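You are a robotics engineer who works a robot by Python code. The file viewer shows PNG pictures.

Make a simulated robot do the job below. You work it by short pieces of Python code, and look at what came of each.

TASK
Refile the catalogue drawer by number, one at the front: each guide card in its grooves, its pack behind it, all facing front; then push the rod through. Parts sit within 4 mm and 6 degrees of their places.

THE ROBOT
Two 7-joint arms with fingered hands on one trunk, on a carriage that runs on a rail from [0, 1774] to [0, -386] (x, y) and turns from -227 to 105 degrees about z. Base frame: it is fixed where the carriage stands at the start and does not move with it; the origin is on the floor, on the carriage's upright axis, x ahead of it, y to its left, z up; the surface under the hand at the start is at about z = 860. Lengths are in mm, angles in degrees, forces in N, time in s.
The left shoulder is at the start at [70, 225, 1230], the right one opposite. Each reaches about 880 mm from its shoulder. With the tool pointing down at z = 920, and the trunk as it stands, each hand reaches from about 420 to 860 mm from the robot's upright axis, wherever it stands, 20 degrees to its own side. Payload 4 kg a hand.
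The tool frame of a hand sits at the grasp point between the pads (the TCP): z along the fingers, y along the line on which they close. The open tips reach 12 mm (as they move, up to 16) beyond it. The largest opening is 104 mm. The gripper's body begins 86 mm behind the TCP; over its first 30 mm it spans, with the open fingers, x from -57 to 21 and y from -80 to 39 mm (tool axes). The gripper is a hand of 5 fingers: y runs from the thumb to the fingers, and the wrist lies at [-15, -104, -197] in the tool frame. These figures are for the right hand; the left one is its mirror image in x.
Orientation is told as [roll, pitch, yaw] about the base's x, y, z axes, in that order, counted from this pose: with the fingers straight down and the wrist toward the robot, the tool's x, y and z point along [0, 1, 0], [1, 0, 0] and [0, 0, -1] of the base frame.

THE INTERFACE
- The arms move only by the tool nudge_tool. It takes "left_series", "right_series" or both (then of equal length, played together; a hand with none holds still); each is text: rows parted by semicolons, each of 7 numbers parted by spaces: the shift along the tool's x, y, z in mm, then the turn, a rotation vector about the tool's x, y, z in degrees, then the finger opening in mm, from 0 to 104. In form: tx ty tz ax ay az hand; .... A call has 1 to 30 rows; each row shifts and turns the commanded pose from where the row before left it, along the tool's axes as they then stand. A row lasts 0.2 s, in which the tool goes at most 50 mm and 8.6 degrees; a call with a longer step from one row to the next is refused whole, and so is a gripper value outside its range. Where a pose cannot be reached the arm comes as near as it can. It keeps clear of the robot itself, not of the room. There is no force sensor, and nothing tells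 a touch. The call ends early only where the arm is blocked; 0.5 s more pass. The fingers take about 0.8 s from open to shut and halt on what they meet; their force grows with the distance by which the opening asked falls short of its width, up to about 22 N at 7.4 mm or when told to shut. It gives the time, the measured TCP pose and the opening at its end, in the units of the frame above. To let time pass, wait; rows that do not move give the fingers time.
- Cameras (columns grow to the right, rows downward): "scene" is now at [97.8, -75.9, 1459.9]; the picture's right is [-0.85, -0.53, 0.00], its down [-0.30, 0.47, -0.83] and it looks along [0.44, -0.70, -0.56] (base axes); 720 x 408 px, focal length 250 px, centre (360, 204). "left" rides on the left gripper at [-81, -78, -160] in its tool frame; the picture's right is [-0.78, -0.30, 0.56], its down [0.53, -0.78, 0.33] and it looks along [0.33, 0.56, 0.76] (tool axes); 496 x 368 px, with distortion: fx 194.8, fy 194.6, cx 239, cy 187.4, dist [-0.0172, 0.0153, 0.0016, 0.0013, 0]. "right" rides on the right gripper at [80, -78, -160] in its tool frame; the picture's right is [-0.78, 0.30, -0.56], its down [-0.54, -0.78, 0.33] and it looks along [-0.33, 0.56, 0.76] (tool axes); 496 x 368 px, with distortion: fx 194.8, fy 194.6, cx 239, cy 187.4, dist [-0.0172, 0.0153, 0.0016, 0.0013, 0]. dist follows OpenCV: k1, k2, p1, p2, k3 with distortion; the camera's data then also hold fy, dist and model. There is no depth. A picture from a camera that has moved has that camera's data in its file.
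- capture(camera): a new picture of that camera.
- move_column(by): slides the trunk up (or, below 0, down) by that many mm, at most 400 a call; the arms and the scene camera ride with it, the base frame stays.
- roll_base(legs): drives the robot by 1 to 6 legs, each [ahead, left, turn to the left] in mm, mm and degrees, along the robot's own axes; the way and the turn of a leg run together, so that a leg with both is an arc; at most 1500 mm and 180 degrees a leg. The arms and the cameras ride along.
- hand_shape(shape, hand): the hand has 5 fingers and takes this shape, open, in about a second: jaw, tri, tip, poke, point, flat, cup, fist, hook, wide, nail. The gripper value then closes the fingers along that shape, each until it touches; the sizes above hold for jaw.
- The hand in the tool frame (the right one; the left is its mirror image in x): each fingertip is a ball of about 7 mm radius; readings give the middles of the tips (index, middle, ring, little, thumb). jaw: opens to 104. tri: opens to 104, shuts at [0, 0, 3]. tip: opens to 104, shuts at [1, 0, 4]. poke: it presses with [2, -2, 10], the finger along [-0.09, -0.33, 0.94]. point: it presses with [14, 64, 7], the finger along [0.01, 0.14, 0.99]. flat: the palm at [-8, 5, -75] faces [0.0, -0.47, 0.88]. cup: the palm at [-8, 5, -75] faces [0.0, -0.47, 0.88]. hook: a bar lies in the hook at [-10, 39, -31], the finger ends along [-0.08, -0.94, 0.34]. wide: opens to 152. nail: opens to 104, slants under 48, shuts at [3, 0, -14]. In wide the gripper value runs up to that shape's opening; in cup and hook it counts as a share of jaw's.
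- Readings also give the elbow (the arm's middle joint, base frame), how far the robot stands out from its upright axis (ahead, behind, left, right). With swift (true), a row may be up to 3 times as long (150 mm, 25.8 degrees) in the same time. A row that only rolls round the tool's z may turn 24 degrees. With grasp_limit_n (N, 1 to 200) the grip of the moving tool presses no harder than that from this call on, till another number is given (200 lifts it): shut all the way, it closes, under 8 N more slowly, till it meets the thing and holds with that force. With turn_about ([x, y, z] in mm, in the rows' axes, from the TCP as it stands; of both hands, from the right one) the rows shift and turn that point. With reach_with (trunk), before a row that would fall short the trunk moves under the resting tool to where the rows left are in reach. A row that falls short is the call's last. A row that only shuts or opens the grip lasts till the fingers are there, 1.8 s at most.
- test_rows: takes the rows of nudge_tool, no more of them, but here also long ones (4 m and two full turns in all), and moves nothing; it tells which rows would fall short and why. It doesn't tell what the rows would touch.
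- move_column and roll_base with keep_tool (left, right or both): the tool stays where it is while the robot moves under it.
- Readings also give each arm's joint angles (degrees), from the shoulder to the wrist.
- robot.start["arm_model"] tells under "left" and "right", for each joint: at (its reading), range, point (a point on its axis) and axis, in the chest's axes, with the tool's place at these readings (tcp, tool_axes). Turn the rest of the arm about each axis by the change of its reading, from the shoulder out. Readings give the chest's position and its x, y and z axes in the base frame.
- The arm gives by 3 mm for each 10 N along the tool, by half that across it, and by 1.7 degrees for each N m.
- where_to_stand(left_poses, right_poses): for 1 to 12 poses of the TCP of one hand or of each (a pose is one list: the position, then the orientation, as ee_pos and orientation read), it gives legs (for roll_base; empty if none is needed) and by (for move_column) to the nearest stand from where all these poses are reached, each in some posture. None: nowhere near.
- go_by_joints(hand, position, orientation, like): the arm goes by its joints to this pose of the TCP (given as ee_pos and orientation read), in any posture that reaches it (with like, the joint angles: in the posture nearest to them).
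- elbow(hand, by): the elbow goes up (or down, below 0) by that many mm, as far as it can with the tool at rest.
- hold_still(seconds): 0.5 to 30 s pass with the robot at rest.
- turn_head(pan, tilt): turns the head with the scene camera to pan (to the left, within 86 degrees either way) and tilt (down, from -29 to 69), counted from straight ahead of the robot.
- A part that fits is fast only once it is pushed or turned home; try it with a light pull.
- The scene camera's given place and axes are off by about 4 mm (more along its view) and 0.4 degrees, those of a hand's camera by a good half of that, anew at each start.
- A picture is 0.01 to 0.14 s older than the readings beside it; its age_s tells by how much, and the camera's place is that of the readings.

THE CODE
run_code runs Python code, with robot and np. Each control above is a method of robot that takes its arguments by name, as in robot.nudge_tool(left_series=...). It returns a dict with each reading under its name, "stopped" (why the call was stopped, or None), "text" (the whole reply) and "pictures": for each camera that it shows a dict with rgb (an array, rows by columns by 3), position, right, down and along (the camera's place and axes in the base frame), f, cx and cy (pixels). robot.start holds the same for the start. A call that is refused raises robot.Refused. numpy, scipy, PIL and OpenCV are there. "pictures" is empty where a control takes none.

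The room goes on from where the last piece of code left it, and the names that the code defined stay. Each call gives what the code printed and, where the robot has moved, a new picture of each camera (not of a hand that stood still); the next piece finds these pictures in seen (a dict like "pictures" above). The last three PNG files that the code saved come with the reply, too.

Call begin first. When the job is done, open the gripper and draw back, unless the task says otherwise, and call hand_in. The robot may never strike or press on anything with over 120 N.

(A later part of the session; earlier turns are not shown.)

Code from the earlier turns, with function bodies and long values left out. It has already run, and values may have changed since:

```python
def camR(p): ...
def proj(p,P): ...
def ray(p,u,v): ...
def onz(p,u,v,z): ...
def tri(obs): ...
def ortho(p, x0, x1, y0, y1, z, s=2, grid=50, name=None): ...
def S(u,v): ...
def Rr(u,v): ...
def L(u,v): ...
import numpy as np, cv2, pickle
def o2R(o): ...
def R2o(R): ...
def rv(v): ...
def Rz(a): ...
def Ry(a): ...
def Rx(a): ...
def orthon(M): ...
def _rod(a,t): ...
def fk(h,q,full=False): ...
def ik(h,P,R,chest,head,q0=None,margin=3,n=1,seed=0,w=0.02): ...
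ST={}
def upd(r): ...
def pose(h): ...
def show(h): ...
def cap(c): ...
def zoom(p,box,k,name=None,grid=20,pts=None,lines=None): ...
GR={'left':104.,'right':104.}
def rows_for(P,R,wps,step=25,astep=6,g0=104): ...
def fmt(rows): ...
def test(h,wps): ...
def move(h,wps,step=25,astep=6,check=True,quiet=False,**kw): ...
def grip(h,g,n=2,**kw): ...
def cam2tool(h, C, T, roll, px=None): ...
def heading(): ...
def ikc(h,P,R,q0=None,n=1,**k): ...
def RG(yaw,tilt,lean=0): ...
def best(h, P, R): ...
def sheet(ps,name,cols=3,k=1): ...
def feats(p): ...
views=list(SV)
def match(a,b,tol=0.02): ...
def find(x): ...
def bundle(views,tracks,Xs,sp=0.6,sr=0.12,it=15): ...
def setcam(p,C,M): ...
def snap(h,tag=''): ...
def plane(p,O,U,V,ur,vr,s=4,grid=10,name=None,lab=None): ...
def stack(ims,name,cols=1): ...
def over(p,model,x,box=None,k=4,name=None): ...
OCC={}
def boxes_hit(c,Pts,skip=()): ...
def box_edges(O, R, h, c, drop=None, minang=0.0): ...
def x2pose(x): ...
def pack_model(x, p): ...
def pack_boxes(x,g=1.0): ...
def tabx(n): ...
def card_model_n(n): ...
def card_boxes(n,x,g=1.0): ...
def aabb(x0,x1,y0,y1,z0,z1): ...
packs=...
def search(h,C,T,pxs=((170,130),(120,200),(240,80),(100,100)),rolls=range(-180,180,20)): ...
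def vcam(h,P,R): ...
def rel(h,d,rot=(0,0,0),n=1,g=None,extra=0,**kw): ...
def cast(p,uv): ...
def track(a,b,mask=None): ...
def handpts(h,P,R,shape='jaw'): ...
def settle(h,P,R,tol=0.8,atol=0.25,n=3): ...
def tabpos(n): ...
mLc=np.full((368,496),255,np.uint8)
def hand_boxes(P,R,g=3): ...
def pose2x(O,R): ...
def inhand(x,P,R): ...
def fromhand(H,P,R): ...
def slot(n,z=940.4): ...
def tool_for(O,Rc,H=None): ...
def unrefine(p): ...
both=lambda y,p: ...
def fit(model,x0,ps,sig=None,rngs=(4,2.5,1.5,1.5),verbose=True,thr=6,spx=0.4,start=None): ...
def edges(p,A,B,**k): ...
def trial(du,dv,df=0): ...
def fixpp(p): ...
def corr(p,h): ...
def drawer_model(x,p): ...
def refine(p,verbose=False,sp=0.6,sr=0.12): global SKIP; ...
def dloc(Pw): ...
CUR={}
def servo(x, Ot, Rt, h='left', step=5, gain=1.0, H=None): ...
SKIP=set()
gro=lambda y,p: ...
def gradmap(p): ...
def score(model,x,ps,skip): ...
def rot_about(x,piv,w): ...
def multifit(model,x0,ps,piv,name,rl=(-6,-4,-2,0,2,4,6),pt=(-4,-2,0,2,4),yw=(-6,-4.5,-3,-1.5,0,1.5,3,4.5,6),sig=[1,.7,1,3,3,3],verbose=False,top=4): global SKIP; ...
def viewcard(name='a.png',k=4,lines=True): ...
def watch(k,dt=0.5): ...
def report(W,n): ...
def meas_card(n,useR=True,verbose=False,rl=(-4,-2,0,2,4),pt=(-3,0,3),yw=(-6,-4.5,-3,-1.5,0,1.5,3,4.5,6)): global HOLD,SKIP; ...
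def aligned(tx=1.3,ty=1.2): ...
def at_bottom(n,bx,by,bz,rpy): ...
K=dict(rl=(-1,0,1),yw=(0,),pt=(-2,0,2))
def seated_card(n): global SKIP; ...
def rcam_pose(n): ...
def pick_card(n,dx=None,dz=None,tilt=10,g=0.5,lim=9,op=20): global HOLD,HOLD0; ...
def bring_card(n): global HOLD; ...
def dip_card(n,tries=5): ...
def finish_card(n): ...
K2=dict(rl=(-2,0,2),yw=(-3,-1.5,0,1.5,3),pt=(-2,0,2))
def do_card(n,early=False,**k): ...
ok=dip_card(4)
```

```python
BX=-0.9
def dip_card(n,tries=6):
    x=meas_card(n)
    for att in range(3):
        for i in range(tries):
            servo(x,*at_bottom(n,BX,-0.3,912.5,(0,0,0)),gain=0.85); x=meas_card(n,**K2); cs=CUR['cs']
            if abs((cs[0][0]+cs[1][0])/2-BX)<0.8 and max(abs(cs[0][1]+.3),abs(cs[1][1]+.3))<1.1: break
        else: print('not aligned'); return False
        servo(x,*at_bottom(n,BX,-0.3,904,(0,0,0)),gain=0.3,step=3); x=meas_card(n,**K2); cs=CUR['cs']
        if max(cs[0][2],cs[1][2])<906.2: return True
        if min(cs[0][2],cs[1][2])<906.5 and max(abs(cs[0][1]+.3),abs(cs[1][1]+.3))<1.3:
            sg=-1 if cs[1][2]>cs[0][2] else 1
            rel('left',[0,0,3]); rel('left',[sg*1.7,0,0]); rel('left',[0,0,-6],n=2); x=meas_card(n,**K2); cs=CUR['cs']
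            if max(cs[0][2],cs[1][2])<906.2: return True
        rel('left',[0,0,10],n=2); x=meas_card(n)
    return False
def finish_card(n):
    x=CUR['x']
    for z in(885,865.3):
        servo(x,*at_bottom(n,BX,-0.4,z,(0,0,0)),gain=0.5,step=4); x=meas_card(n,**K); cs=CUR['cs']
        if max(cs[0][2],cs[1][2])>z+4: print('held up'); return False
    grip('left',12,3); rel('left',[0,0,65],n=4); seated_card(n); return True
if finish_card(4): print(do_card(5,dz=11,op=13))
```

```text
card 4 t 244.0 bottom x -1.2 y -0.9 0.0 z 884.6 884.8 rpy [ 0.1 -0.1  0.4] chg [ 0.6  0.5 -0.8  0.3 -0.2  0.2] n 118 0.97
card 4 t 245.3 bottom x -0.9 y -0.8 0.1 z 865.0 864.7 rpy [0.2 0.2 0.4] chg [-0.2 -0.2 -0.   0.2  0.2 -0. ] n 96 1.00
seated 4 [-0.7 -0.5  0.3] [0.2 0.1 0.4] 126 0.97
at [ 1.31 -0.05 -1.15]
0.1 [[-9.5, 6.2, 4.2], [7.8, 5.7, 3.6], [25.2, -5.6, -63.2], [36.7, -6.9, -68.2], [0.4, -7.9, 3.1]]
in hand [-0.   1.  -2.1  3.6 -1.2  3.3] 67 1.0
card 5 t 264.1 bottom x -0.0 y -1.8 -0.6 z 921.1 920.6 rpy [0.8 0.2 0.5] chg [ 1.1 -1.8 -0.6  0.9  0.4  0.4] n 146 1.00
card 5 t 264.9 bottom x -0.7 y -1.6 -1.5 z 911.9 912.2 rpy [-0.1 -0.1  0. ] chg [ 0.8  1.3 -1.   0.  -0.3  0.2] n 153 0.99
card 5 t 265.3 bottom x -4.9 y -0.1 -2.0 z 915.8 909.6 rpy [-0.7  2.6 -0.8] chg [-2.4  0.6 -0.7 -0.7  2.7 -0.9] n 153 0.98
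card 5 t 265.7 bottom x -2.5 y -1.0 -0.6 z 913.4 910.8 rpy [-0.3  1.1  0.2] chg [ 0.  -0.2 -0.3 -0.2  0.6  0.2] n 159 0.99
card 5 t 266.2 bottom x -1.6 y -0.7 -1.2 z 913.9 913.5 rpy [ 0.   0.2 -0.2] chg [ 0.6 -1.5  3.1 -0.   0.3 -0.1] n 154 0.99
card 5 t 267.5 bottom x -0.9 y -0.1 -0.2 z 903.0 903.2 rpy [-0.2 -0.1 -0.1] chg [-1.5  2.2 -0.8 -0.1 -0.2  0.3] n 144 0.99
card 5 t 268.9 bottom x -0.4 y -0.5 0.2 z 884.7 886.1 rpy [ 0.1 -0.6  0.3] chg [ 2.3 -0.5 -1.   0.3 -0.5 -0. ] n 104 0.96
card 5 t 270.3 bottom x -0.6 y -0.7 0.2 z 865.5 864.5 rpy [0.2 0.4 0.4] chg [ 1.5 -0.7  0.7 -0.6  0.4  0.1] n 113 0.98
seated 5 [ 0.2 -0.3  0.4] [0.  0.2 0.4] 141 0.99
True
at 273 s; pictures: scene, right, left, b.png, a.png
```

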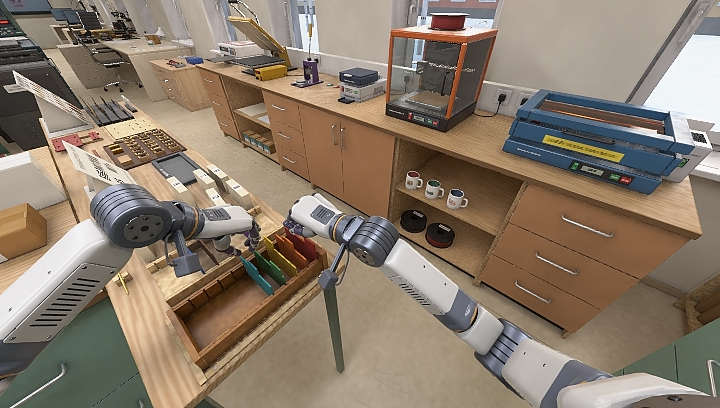

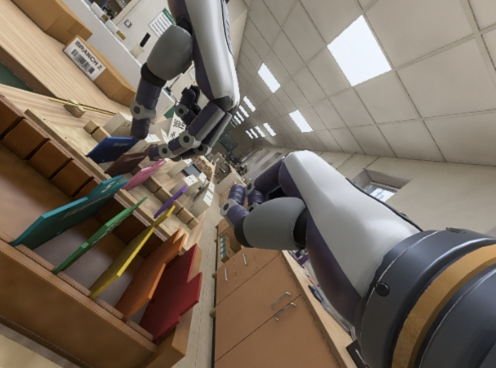

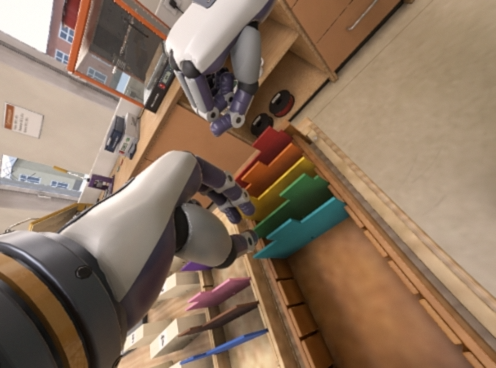

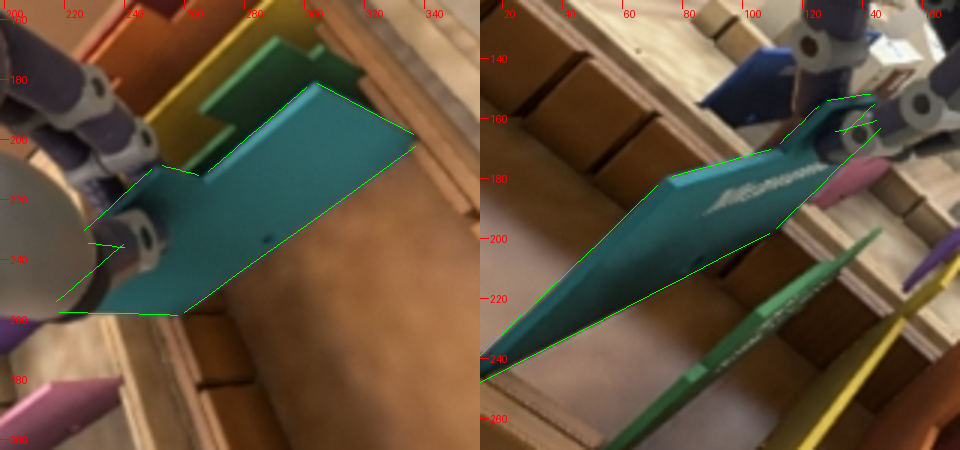

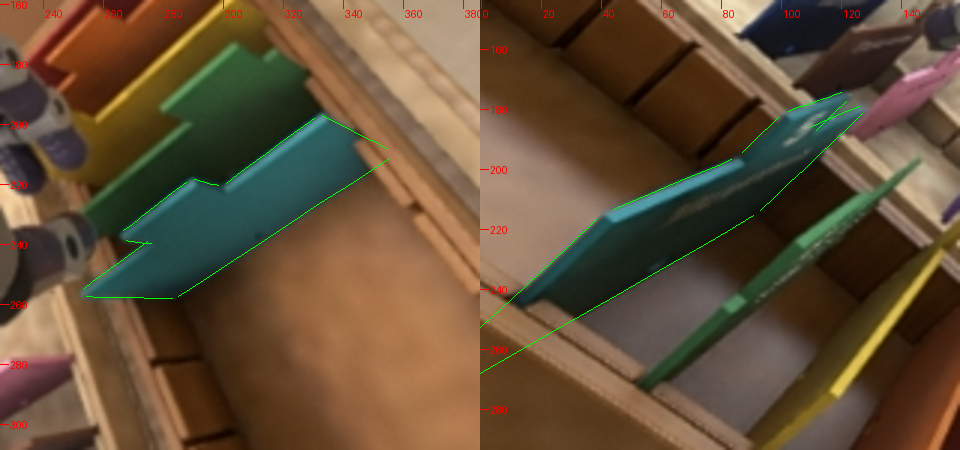

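```python
def rcam_pose(n):
    y=slot(n)[1]; return cam2tool('right',np.array([305,y-22-0.18*(y+716),1075.]),[526,y,930],-40,(100,200))
print(do_card(6,early=True,dz=-7,op=16))
```

```text
at [ 0.41 -0.06 -0.15]
2.3 [[-8.2, 6.2, 3.5], [9.2, 5.4, 2.9], [25.4, -7.2, -62.0], [36.2, -7.5, -67.2], [0.8, -8.9, 2.2]]
in hand [-1.6 -0.1  0.1  3.7  0.6 -1.3] 63 1.0
card 6 t 289.1 bottom x 1.4 y -2.4 -1.5 z 922.5 921.5 rpy [-0.2  0.4  0.4] chg [ 1.  -0.1 -2.2 -0.   0.3  0.7] n 130 0.98
card 6 t 289.8 bottom x -0.4 y -2.0 -0.4 z 911.1 911.6 rpy [-0.4 -0.2  0.7] chg [ 1.1 -0.4 -0.4 -0.4 -0.3  0.3] n 132 0.96
card 6 t 290.5 bottom x -0.0 y -0.0 -0.0 z 913.0 913.2 rpy [-0.3 -0.1  0. ] chg [-1.8  1.6  0.5 -0.1  0.3 -0.1] n 132 0.98
card 6 t 291.0 bottom x -1.4 y -0.5 -0.7 z 912.7 912.3 rpy [ 0.   0.2 -0.1] chg [ 1.2 -0.8  0.2  0.1 -0.4 -0. ] n 131 0.97
card 6 t 291.9 bottom x -2.3 y -1.0 -0.0 z 908.5 903.2 rpy [0.3 2.3 0.4] chg [-1.   0.4  1.2  0.2  2.3  0.3] n 127 0.99
card 6 t 293.9 bottom x -2.5 y -1.1 0.8 z 908.4 897.5 rpy [0.9 4.6 0.8] chg [ 1.7 -0.6 -0.4  0.5  2.5  0.3] n 124 0.98
card 6 t 294.7 bottom x -0.5 y -2.0 0.7 z 910.6 909.3 rpy [0.9 0.6 1.1] chg [ 0.3 -0.1  0.2 -0.1 -4.2  0.3] n 125 0.98
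card 6 t 295.3 bottom x -0.9 y 0.7 1.0 z 913.0 913.4 rpy [ 0.1 -0.1  0.1] chg [-1.  -0.4 -2.7  0.2  0.2  0.1] n 125 0.98
card 6 t 295.9 bottom x -0.9 y -1.0 -0.8 z 911.8 911.7 rpy [0.1 0.  0.1] chg [-0.8 -0.2  1.8 -0.   0.1  0. ] n 126 0.98
card 6 t 296.9 bottom x -0.7 y -0.8 -0.1 z 904.4 904.5 rpy [ 0.6 -0.   0.3] chg [-0.2  0.9  0.1  0.6 -0.1  0.1] n 127 0.99
card 6 t 298.3 bottom x 0.0 y -0.1 0.5 z 885.1 884.3 rpy [-0.5  0.3  0.3] chg [ 1.2 -0.5 -0.3 -0.7 -0.2  0.1] n 112 0.97
seated 6 [-0.1 -0.2  0.8] [0.2 0.5 0. ] 126 0.97
True
at 301 s; pictures: scene, right, left, b.png, a.png
```

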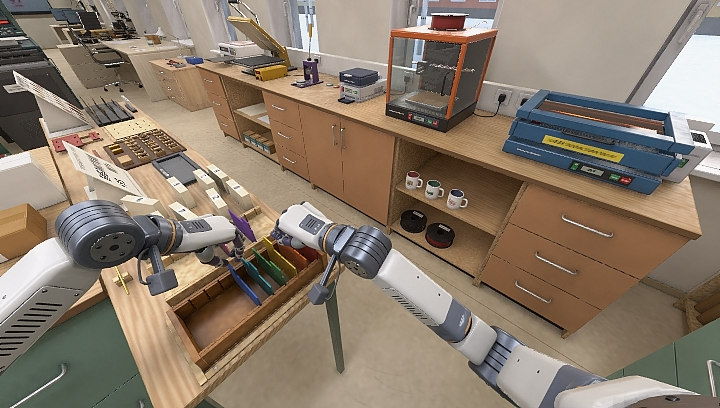

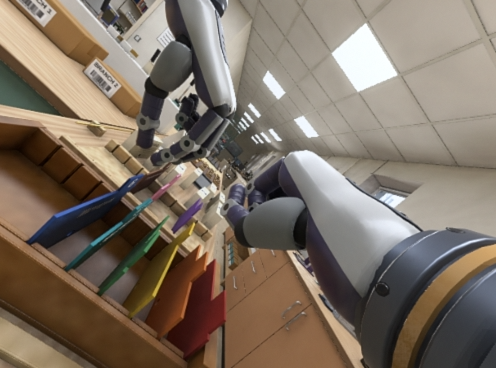

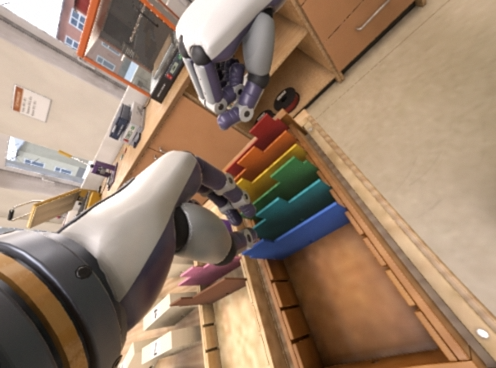

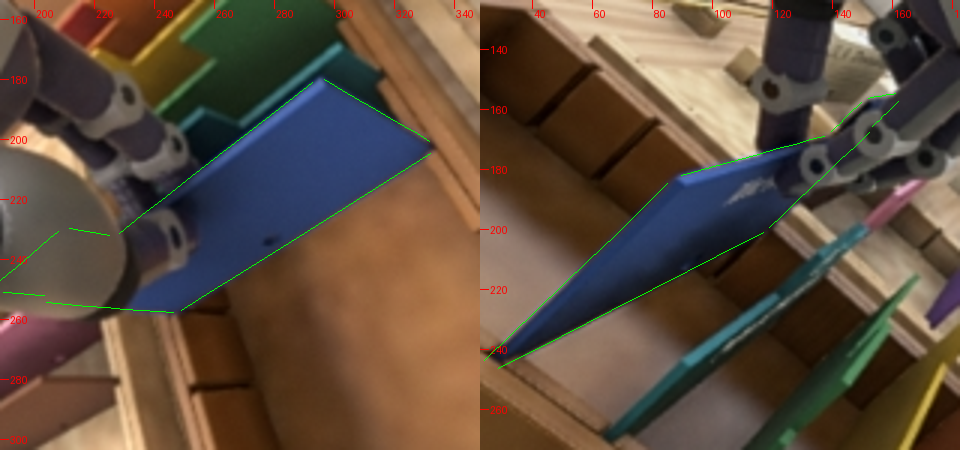

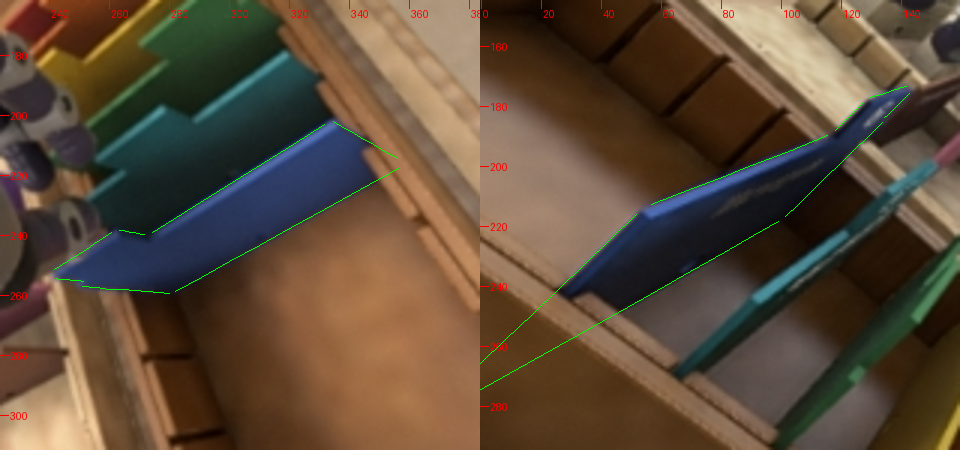

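```python
BX=-0.65
print(do_card(7,dz=-7,op=16))
```

```text
at [0.11 1.42 0.65]
0.0 [[-7.9, 5.4, 5.7], [8.9, 5.1, 3.9], [25.0, -6.8, -62.6], [36.1, -6.9, -67.6], [0.2, -7.9, 2.8]]
in hand [ 1.   1.  -1.2  4.3  0.6 -2.1] 34 0.94
card 7 t 319.1 bottom x -4.3 y 5.9 0.2 z 926.1 922.2 rpy [ 3.1  1.7 -2.4] chg [-2.1  0.   1.4  3.4  1.6 -2.6] n 141 0.99
card 7 t 320.0 bottom x -1.3 y 2.1 0.7 z 913.5 912.9 rpy [ 0.7  0.2 -0.6] chg [ 0.1  1.1  0.7 -0.   0.1  0. ] n 135 0.99
card 7 t 320.7 bottom x 0.1 y -1.8 -0.3 z 911.3 913.4 rpy [-0.7 -0.9  0.7] chg [-0.1 -0.4 -1.  -0.5 -1.1  0.9] n 137 0.96
card 7 t 321.2 bottom x 0.1 y -1.0 -0.5 z 912.5 913.1 rpy [ 0.1 -0.3  0.2] chg [ 0.2  0.   1.7 -0.  -0.1 -0. ] n 139 0.99
card 7 t 322.3 bottom x -0.4 y -0.7 -0.3 z 903.7 904.5 rpy [ 0.2 -0.4  0.2] chg [-0.5 -1.2 -1.4  0.  -0.  -0. ] n 130 1.00
card 7 t 323.8 bottom x -0.6 y -2.8 -0.8 z 883.3 882.7 rpy [1.1 0.3 0.9] chg [ 0.1  0.5 -1.4  1.4  0.2  0.7] n 75 0.92
card 7 t 325.2 bottom x 3.3 y -1.0 -0.1 z 864.9 869.4 rpy [-0.1 -1.9  0.4] chg [-0.1  1.   1.1 -0.7 -1.7  0.1] n 83 0.87
held up
False
at 325 s; pictures: scene, right, left, b.png
```

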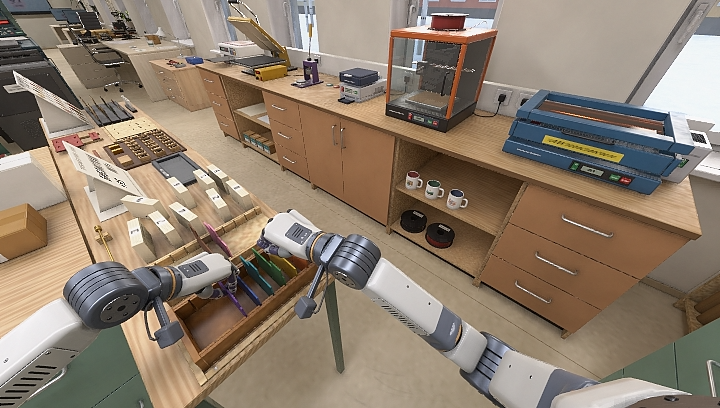

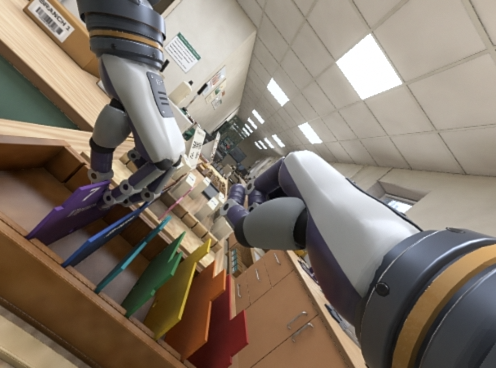

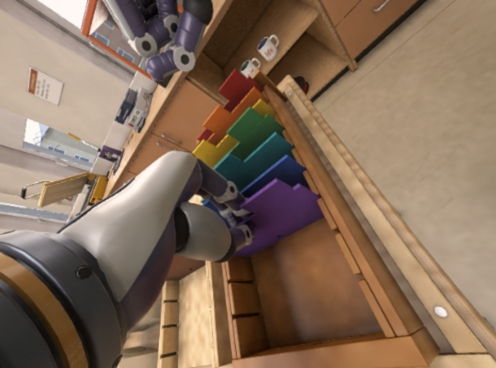

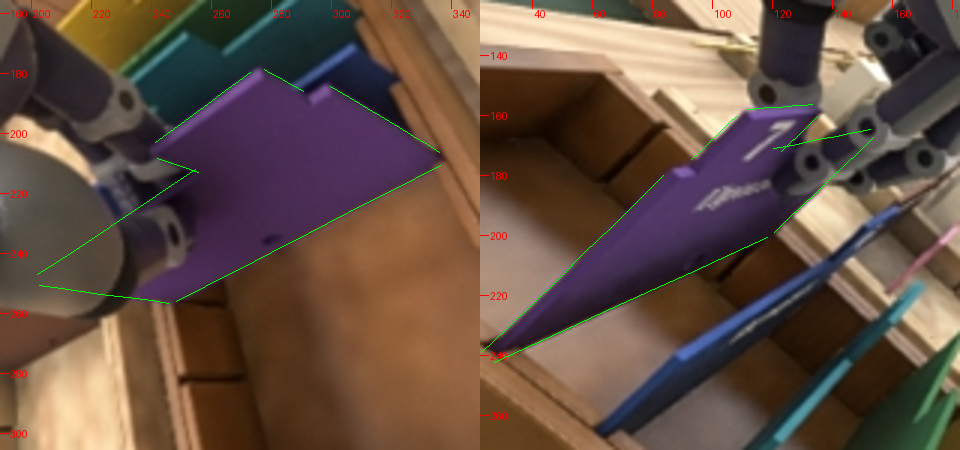

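```python
grip('left',10,3); rel('left',[0,0,70],n=4); seated_card(7); viewcard(k=3)
```

```text
seated 7 [ 0.4 -0.6  0.7] [0.1 0.3 0.1] 134 0.99
at 328 s; pictures: scene, left, a.png
```

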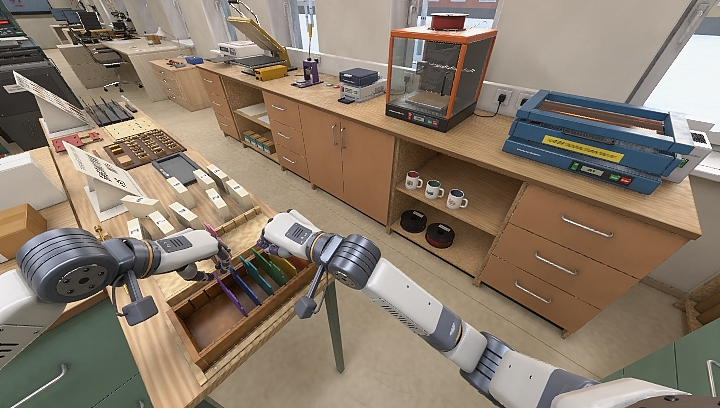

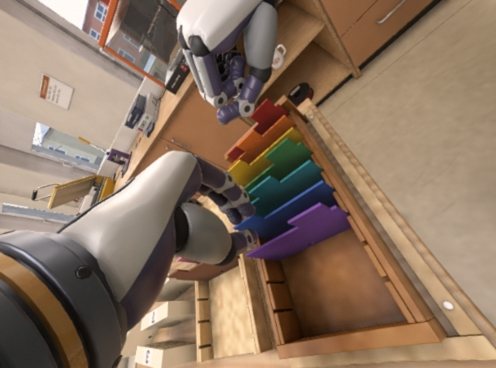

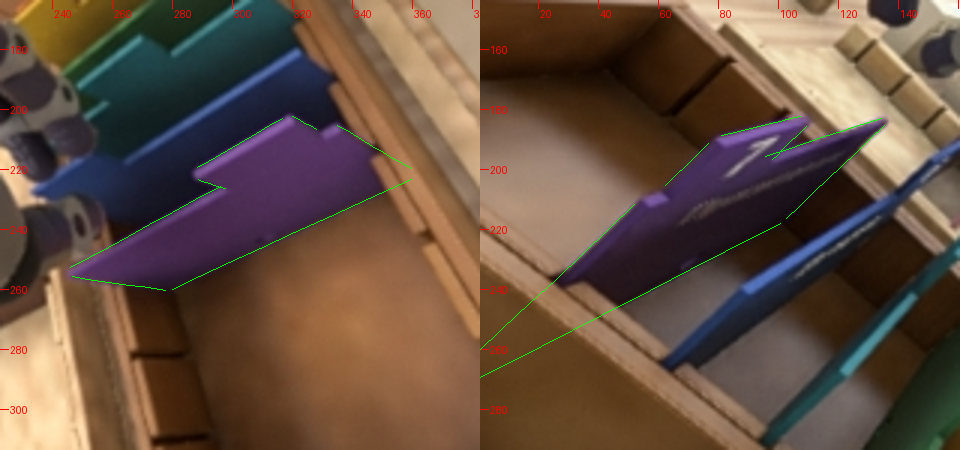

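```python
print(do_card(8,dz=10,op=16))
```

```text
at [ 2.21 -0.22 -0.15]
0.3 [[-9.3, 5.4, 2.0], [9.8, 5.9, 4.1], [25.3, -5.6, -63.0], [35.9, -6.2, -68.4], [-0.6, -7.0, 2.9]]
in hand [-0.1  0.5 -0.4  2.6  1.   2.1] 65 1.0
card 8 t 345.5 bottom x 5.6 y -7.7 4.7 z 916.6 925.5 rpy [-0.1 -3.8  5.3] chg [ 0.4 -0.8  0.3  0.3 -3.5  5.1] n 137 1.00
card 8 t 346.6 bottom x -1.0 y -1.9 -1.2 z 914.7 913.0 rpy [-0.3  0.7  0.3] chg [ 0.8  0.4  0.4 -0.3  1.4 -0.6] n 142 0.97
card 8 t 347.1 bottom x -0.2 y 1.0 0.4 z 912.4 911.7 rpy [-0.1  0.3 -0.3] chg [ 0.2 -0.6 -1.7 -0.2  0.  -0.2] n 140 0.97
card 8 t 347.5 bottom x -1.5 y 0.3 -0.2 z 912.7 911.6 rpy [-0.   0.5 -0.2] chg [-0.1 -0.4  1.   0.1  0.1  0.1] n 144 0.99
card 8 t 348.0 bottom x -1.3 y -0.4 0.2 z 912.7 912.8 rpy [ 0.2 -0.   0.3] chg [-1.4  0.1 -1.2  0.1  0.1  0.1] n 142 0.99
card 8 t 349.0 bottom x -0.8 y -0.8 -0.4 z 904.0 904.6 rpy [ 0.2 -0.2  0.2] chg [ 1.2 -1.7 -0.2  0.3 -0.3  0. ] n 139 0.99
card 8 t 350.6 bottom x 0.1 y -0.0 -0.3 z 884.4 885.7 rpy [ 0.1 -0.5 -0.1] chg [-0.8  2.   0.3 -0.1 -0.2 -0.4] n 118 1.00
card 8 t 351.8 bottom x 0.5 y -0.2 -0.2 z 865.9 866.0 rpy [-0.2 -0.1  0. ] chg [ 0.1 -0.5  3.4 -0.3 -0.3  0. ] n 99 0.93
seated 8 [-0.1 -0.3  1.1] [-0.1  0.5 -0. ] 121 0.95
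True
at 355 s; pictures: scene, right, left, b.png, a.png
```

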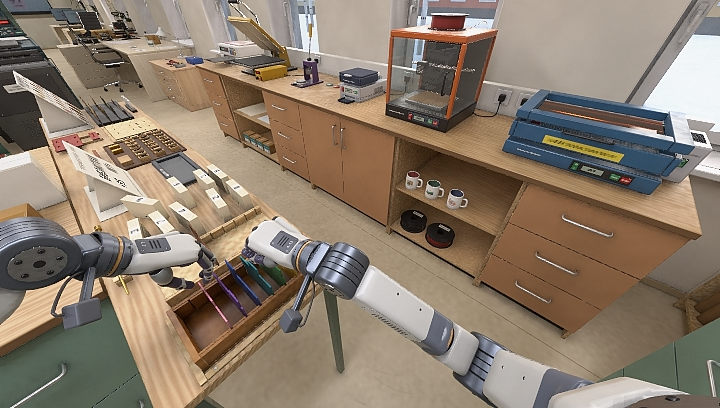

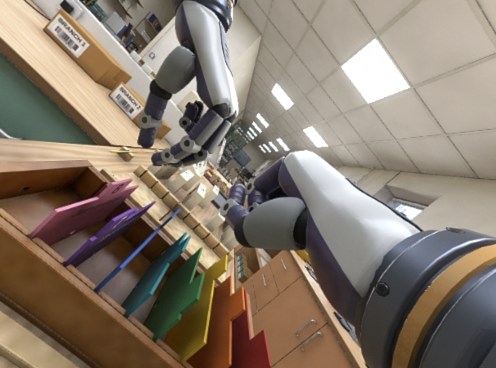

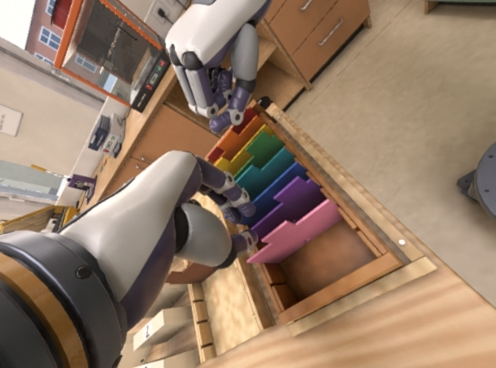

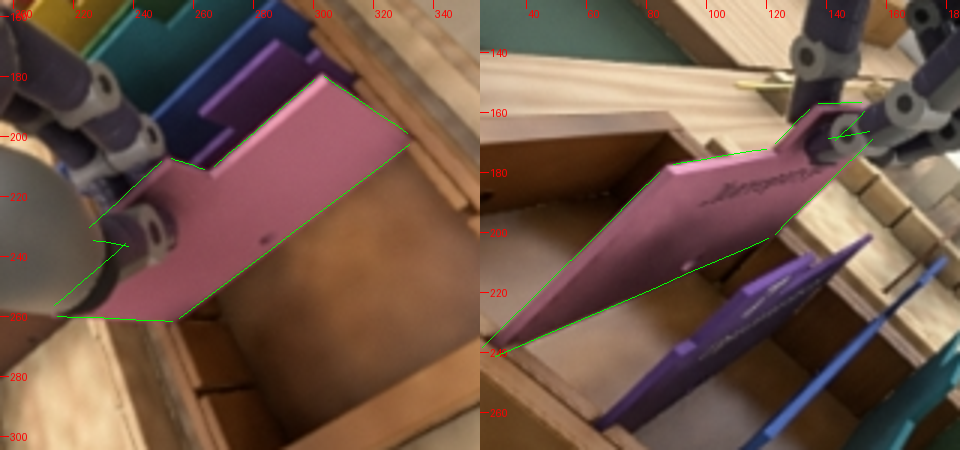

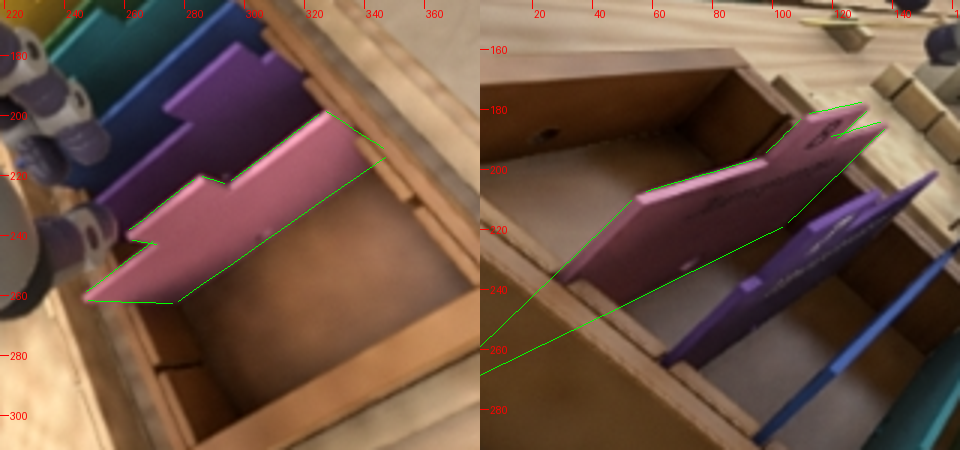

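```python
abc=pick_card(9,dz=-7,op=16); move('right',[rcam_pose(9)],quiet=True); bring_card(9); x=meas_card(9,verbose=True); viewcard()
```

```text
at [ 0.31 -0.79 -0.25]
1.6 [[-9.3, 4.7, 4.2], [7.7, 5.6, 2.4], [24.8, -7.3, -62.9], [36.7, -6.8, -69.9], [0.4, -7.4, 2.2]]
in hand [ 1.7  0.4 -1.3  3.7 -0.3 -0.8] 64 1.0
   3710 [-2.04 -1.34 -0.9   3.46  3.68 -1.96] 120 0.96
   3710 [-2.04 -1.34 -0.9   3.46  3.68 -1.96] 119 0.96
   3710 [-2.04 -1.34 -0.9   3.46  3.68 -1.96] 119 0.96
   3692 [-1.98 -1.34 -0.88  3.45  3.68 -1.98] 117 0.98
   2440 [-1.66 -1.01 -0.35  1.39  2.04 -0.53] 64 0.92
card 9 t 372.4 bottom x -6.0 y 4.9 0.1 z 926.2 917.5 rpy [ 3.4  3.7 -2.1] chg [-2.  -1.3 -0.9  3.5  3.7 -2. ] n 120 0.96
at 372 s; pictures: scene, right, left, a.png
```

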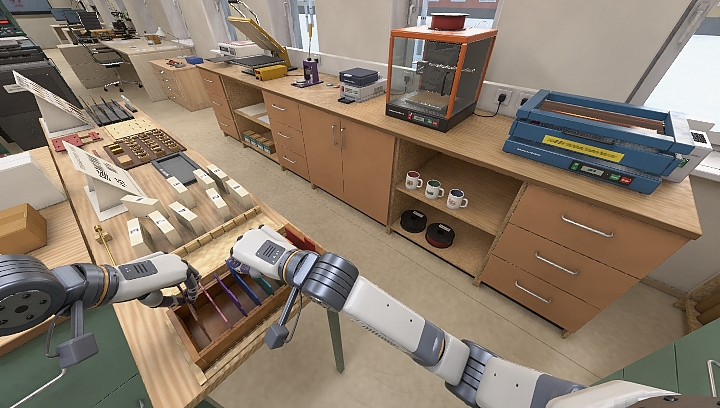

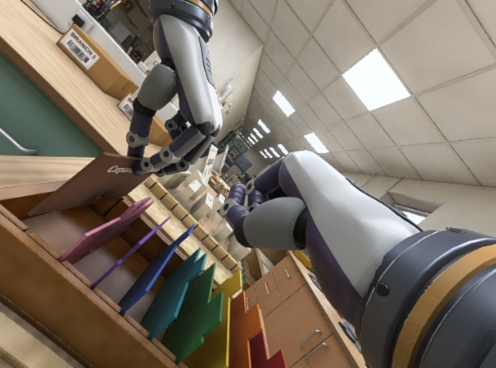

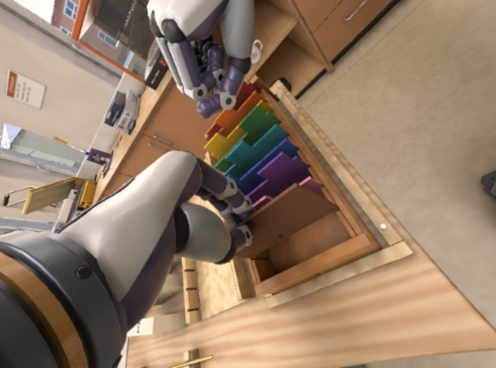

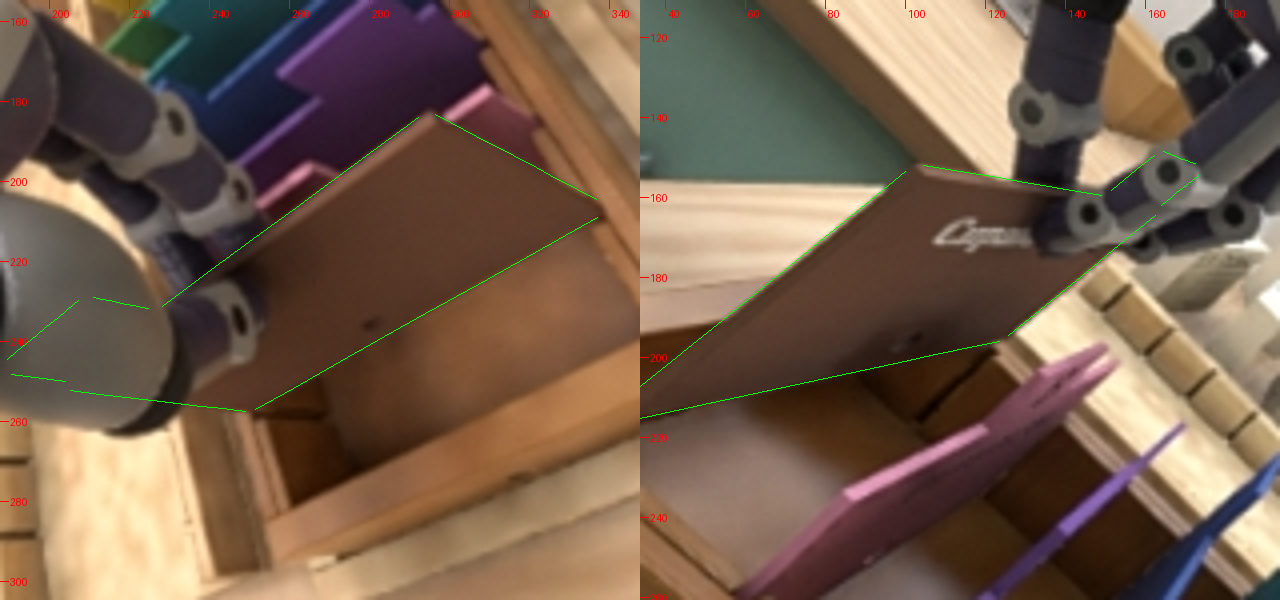

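```python
n=9; ok=dip_card(n); viewcard('b.png',k=3); print(ok)
if ok:
    servo(CUR['x'],*at_bottom(n,BX,0,885,(0,0,0)),gain=0.5,step=4); x=meas_card(n,**K)
    if max(CUR['cs'][0][2],CUR['cs'][1][2])<889:
        grip('left',8,4); rel('left',[0,0,60],n=4); seated_card(n); viewcard(k=3)
```

```text
card 9 t 372.4 bottom x -6.0 y 4.9 -0.0 z 926.2 917.5 rpy [ 3.5  3.7 -2.1] chg [ 0.  -0.1 -0.   0.  -0.  -0. ] n 121 0.97
card 9 t 373.3 bottom x -1.6 y -3.5 -0.1 z 912.9 912.7 rpy [-1.3  0.1  1.4] chg [-0.9  1.2 -0.5 -1.3 -0.6  1.3] n 120 0.97
card 9 t 374.0 bottom x -1.4 y -1.6 -1.3 z 913.2 912.9 rpy [-0.3  0.1  0.2] chg [ 1.2 -1.2  1.1 -0.1  0.2  0.1] n 118 0.97
card 9 t 374.6 bottom x -0.2 y 0.4 0.8 z 912.0 911.8 rpy [0.3 0.1 0.1] chg [-0.6  1.3 -1.   0.1 -0.  -0. ] n 109 0.98
card 9 t 375.6 bottom x -0.1 y 0.1 0.4 z 904.7 904.6 rpy [0.2 0.1 0.1] chg [-1.1 -0.8  0.2 -0.2  0.1 -0.1] n 113 0.98
True
card 9 t 377.0 bottom x 0.1 y 0.3 0.3 z 885.7 884.9 rpy [0.2 0.4 0. ] chg [ 2.   1.1 -0.5  0.5  0.4  0. ] n 108 1.00
seated 9 [-0.3 -0.2  0.5] [ 0.1  0.5 -0. ] 111 0.99
at 380 s; pictures: scene, left, b.png, a.png
```

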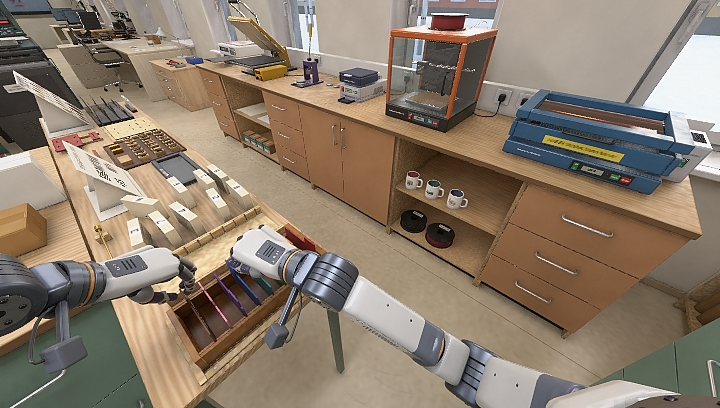

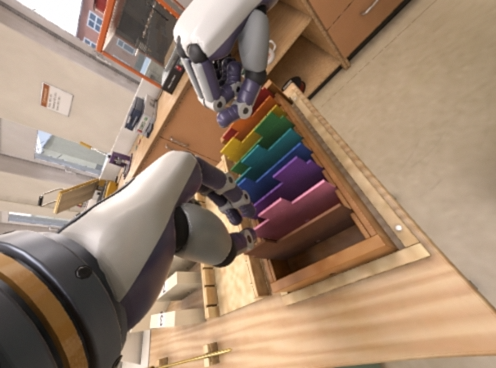

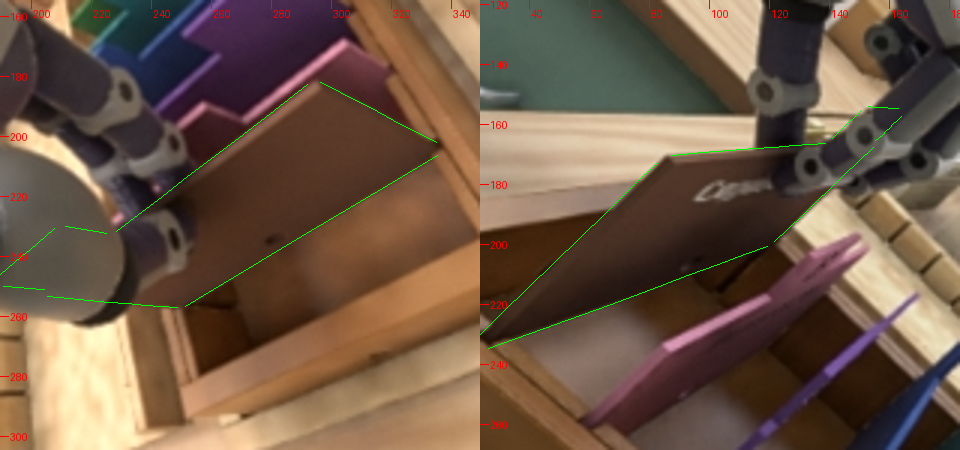

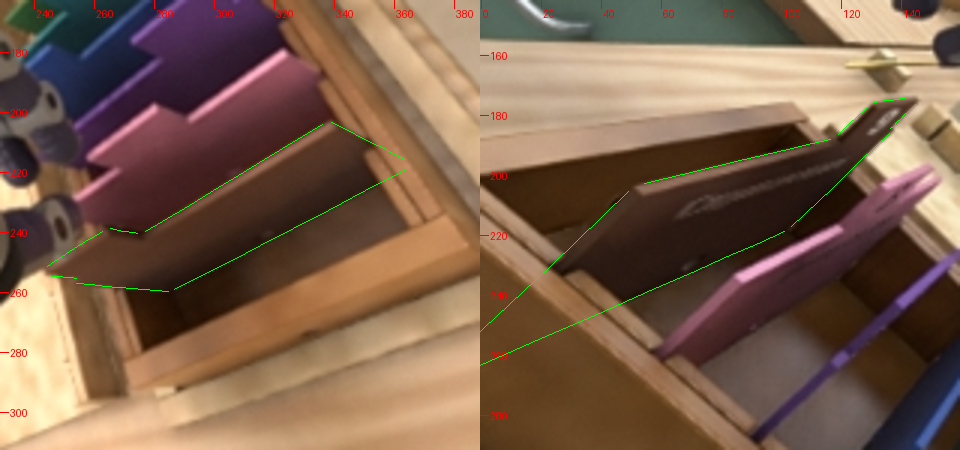

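```python
move('left',[([560,-430,1060],RG(-90,10))],quiet=True)
move('right',[rcam_pose(3)],quiet=True)
OCC.pop('hand_left',None)
def pack_grasp(n,dx,tilt,dz=-7,x=None):
    x=packs[n] if x is None else x
    O,R=x2pose(x); Rg=Rz(x[5])@RG(-90,tilt); return O+R@[dx,0,dz]-Rg@[0,0,3.5],Rg
for n,dx in[(3,0),(7,35),(4,35),(7,0),(2,-38),(8,-38),(2,0),(8,0)]:
    o=[]
    for hd in(-55,-65,-75,-85):
        for t in range(0,50,4):
            P,R=pack_grasp(n,dx,t); W=P+R@[15,-104,-197]; S=np.array([0,-384,1150])+Rz(hd)@[70,225,0]
            if np.linalg.norm(W-S)<652: break
        o.append((hd,t))
    print(n,dx,o)
for hd in(-55,-65,-75):
  for cz in(1150,1230):
    o=[]
    for n in(1,5,9):
        e,q=ik('left',slot(n,985)+[0,17,0],RG(-90,12),np.array([0,-384,cz]),hd,q0=ST['left_joint angles'])[0]; e2,q2=ik('right',*rcam_pose(n),np.array([0,-384,cz]),hd,q0=ST['right_joint angles'])[0]
        o.append((n,round(e),q.round().astype(int).tolist(),round(e2)))
    print(hd,cz,o)
for z in(860,900):
    print([onz(ims_[0],u,v,z).round() for ims_ in [[dict(position=np.array([14,-111,1460.]),right=Rz(-86)@[0,-1,0],down=Rz(-86)@Ry(45)@[0,0,-1],along=Rz(-86)@Ry(45)@[1,0,0],f=250,cx=360,cy=204)]] for u,v in[(468,112),(620,400),(532,158),(560,222),(640,228)]])
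```

```text
3 0 [(-55, 20), (-65, 16), (-75, 16), (-85, 20)]
7 35 [(-55, 20), (-65, 20), (-75, 16), (-85, 20)]
4 35 [(-55, 24), (-65, 20), (-75, 16), (-85, 16)]
7 0 [(-55, 12), (-65, 8), (-75, 8), (-85, 8)]
2 -38 [(-55, 12), (-65, 8), (-75, 4), (-85, 4)]
8 -38 [(-55, 20), (-65, 12), (-75, 8), (-85, 4)]
2 0 [(-55, 24), (-65, 20), (-75, 16), (-85, 12)]
8 0 [(-55, 32), (-65, 24), (-75, 20), (-85, 16)]
-55 1150 [(1, 0, [55, 53, -39, 114, 61, -82, 6], 0), (5, 0, [42, 88, -34, 131, 78, -61, 6], 0), (9, 0, [-2, 42, 49, 138, 76, -112, -23], 0)]
-55 1230 [(1, 0, [44, 53, -40, 113, 53, -73, 5], 0), (5, 0, [33, 88, -42, 130, 64, -49, 10], 0), (9, 0, [50, 118, -74, 137, 83, -25, -13], 0)]
-65 1150 [(1, 0, [43, 73, -31, 121, 67, -75, 11], 0), (5, 0, [1, 48, 36, 135, 66, -105, -10], 0), (9, 0, [77, 138, -78, 139, 106, -46, -31], 0)]
-65 1230 [(1, 0, [31, 73, -33, 120, 58, -64, 13], 0), (5, 0, [48, 108, -67, 135, 64, -35, 16], 0), (9, 0, [22, 138, -76, 139, 69, 8, 5], 0)]
-75 1150 [(1, 0, [5, 57, 24, 126, 60, -95, 0], 0), (5, 0, [-10, 41, 60, 138, 69, -112, -16], 0), (9, 21, [147, 144, -87, 136, 89, -112, -27], 0)]
-75 1230 [(1, 0, [41, 99, -55, 126, 60, -44, 25], 0), (5, 0, [61, 125, -85, 138, 67, -29, 10], 0), (9, 3, [1, 144, -90, 137, 81, 39, -8], 0)]
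[array([ -474., -1447.,   860.]), array([-474., -218.,  860.]), array([ -639., -1029.,   860.]), array([-581., -673.,  860.]), array([-816., -665.,  860.])]
[array([ -441., -1358.,   900.]), array([-442., -211.,  900.]), array([-595., -968.,  900.]), array([-542., -636.,  900.]), array([-761., -628.,  900.])]
at 383 s; pictures: scene, right, left
```

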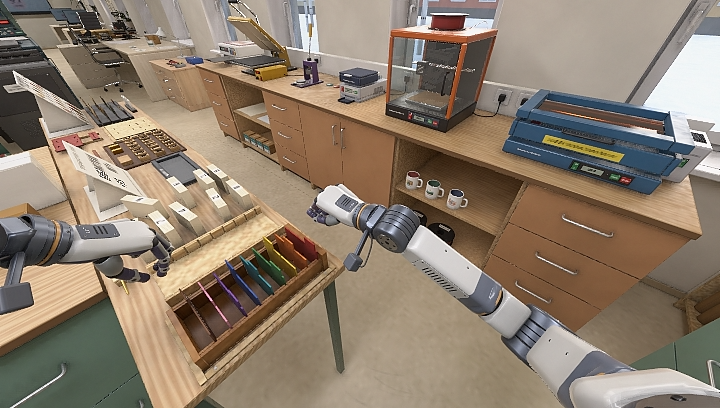

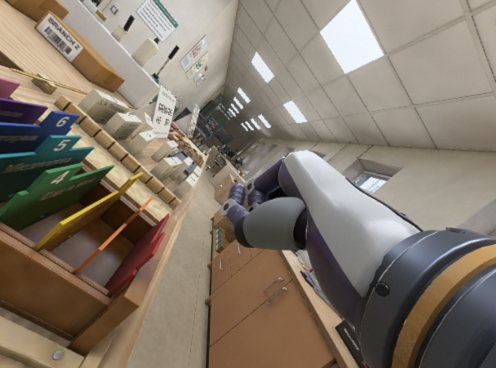

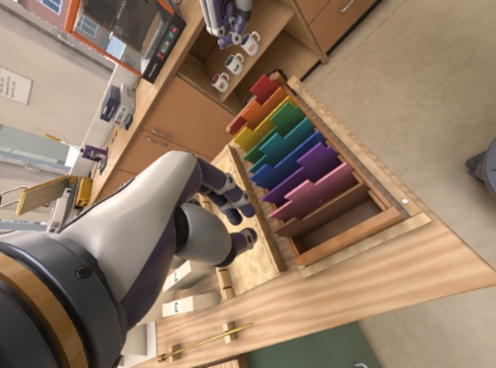

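```python
move('left',[([650,-470,1080],RG(-90,15))],quiet=True)
r=upd(robot.roll_base(legs=[[0,0,-26]],keep_tool='both')); print(r['stopped'],heading()); show('left'); show('right')
r=upd(robot.move_column(by=-60,keep_tool='both')); print(r['stopped'],heading()); show('left'); show('right')
for t in(16,20,24):
    G,Rg=pack_grasp(3,0,t); print(t,test('left',[(G+[0,0,60],Rg),(G,Rg)])[:300])
```

```text
None -60.02771339241634
left pos [649.3, -474.7, 1081.2] ori [15.0, -0.3, -90.5] open 9.1 q [42.8, 117.5, -52.4, 115.0, 115.3, -37.3, -38.6] elb [453.1, -101.3, 1342.4] chest [-0.1, -383.6, 1230.8] t 388.9 stop None
right pos [479.2, -759.1, 1030.9] ori [-15.0, -42.8, 15.6] open 0.0 q [47.9, 4.5, -58.4, 89.2, 43.1, -28.5, -9.9] elb [-41.5, -784.3, 1008.9] chest [-0.1, -383.6, 1230.8] t 388.9 stop None
None -60.03267679728059
left pos [650.2, -475.2, 1080.5] ori [15.0, -0.3, -90.5] open 9.1 q [43.7, 119.1, -43.7, 112.5, 119.3, -46.6, -37.9] elb [446.1, -98.2, 1290.4] chest [-0.2, -382.8, 1170.4] t 390.5 stop None
right pos [479.3, -759.4, 1031.4] ori [-15.0, -42.8, 15.6] open 0.0 q [52.5, 3.2, -55.2, 92.2, 43.0, -35.8, -6.1] elb [-24.3, -798.8, 971.1] chest [-0.2, -382.8, 1170.4] t 390.5 stop None
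16 every row is in reach
left fingertips at the last pose, as now bent (base frame): [[895.0, -439.0, 924.0], [911.0, -441.0, 929.0], [914.0, -423.0, 990.0], [923.0, -424.0, 1000.0], [907.0, -417.0, 927.0]]
20 every row is in reach
left fingertips at the last pose, as now bent (base frame): [[896.0, -439.0, 923.0], [911.0, -441.0, 929.0], [910.0, -423.0, 991.0], [918.0, -423.0, 1001.0], [907.0, -417.0, 927.0]]
24 every row is in reach
left fingertips at the last pose, as now bent (base frame): [[896.0, -439.0, 923.0], [911.0, -441.0, 930.0], [905.0, -422.0, 991.0], [912.0, -422.0, 1002.0], [907.0, -417.0, 927.0]]
at 390 s; pictures: scene, right, left
```

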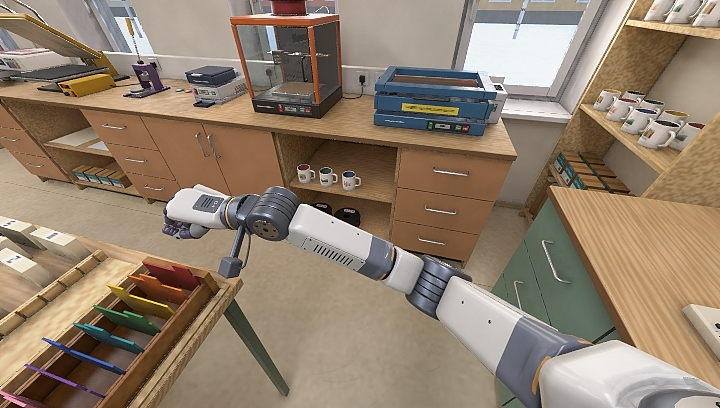

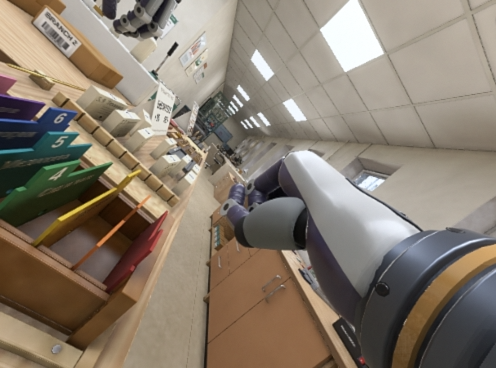

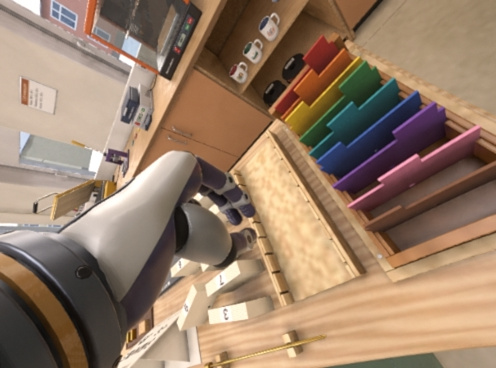

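```python
upd(robot.turn_head(pan=38,tilt=40))
mLo=mLc.copy(); cv2.fillPoly(mLo,[np.array([[190,143],[225,160],[255,190],[258,212],[235,222],[268,245],[266,270],[230,282],[180,275],[150,200]])],0)
def refit_packs(ns,ps,verbose=True):
    global SKIP
    for n in ns:
        SKIP={'p%d'%n}; x=fit(pack_model,packs[n],ps,sig=[1.5,1.5,.5,.01,.01,1.5],rngs=(2,1.5,1.2),verbose=False)
        if verbose: print(n,x.round(1),'d',(x-packs[n]).round(1),fit.n,round(fit.inl,2))
        packs[n]=x; OCC['p%d'%n]=pack_boxes(x)
    SKIP=set()
G,Rg=pack_grasp(3,0,18,dz=-8); GR['left']=36
move('left',[([820,-450,1030],Rg)]); a=snap('left'); a['mask']=mLo
move('left',[(G+[0,0,35],Rg)]); settle('left',G+[0,0,35],Rg); b=snap('left'); b['mask']=mLo
refit_packs([3,7,4,2,8,9,6,1,5],[a,b,views[4],views[5],views[19]])
stack([over(p,pack_model,packs[3],k=4) for p in(a,b)],'a.png',2)
```

```text
left pos [818.6, -451.2, 1032.4] ori [17.9, 0.2, -98.6] open 36.2 q [45.6, 94.5, -40.6, 70.7, 117.8, -64.8, -71.6] elb [523.4, -162.8, 1186.6] chest [0.1, -382.9, 1170.5] t 394.2 stop None
left pos [906.5, -426.4, 964.3] ori [18.4, -0.2, -98.6] open 36.2 q [60.4, 73.3, -36.2, 32.0, 100.7, -77.1, -93.5] elb [562.0, -261.8, 1131.2] chest [-0.2, -382.8, 1170.5] t 395.7 stop None
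3 [ 904.1 -429.4  934.3   -0.    -0.    -8.4] d [-1.2 -0.7 -0.1 -0.  -0.   0. ] 337 0.94
7 [ 893.4 -491.8  934.3   -0.    -0.     2.8] d [-1.8 -0.4 -0.1 -0.   0.   0.1] 223 0.99
4 [ 895.4 -552.6  934.7   -0.    -0.     6.9] d [-1.  -0.2  0.3 -0.  -0.  -0. ] 255 0.92
2 [ 885.3 -650.7  934.6   -0.    -0.    -6.2] d [-0.8  0.   0.2 -0.  -0.   0. ] 294 0.97
8 [ 885.9 -724.5  935.     0.    -0.    -2.7] d [-0.2 -0.1  0.6  0.  -0.   0.1] 322 0.98
9 [1060.6 -480.9  934.1   -0.    -0.    28.8] d [-0.9 -0.3 -0.3 -0.  -0.   0.1] 99 0.94
6 [1061.4 -593.9  934.7   -0.    -0.     0. ] d [-1.9 -0.1  0.3 -0.  -0.  -0.3] 114 0.89
1 [1045.5 -678.1  934.7    0.    -0.     0.4] d [-0.2 -0.2  0.3  0.  -0.   0.2] 106 0.92
5 [1043.7 -727.   934.8   -0.    -0.    -1. ] d [-0.  -0.4  0.4 -0.  -0.  -0.2] 121 0.98
at 397 s; pictures: scene, left, a.png
```

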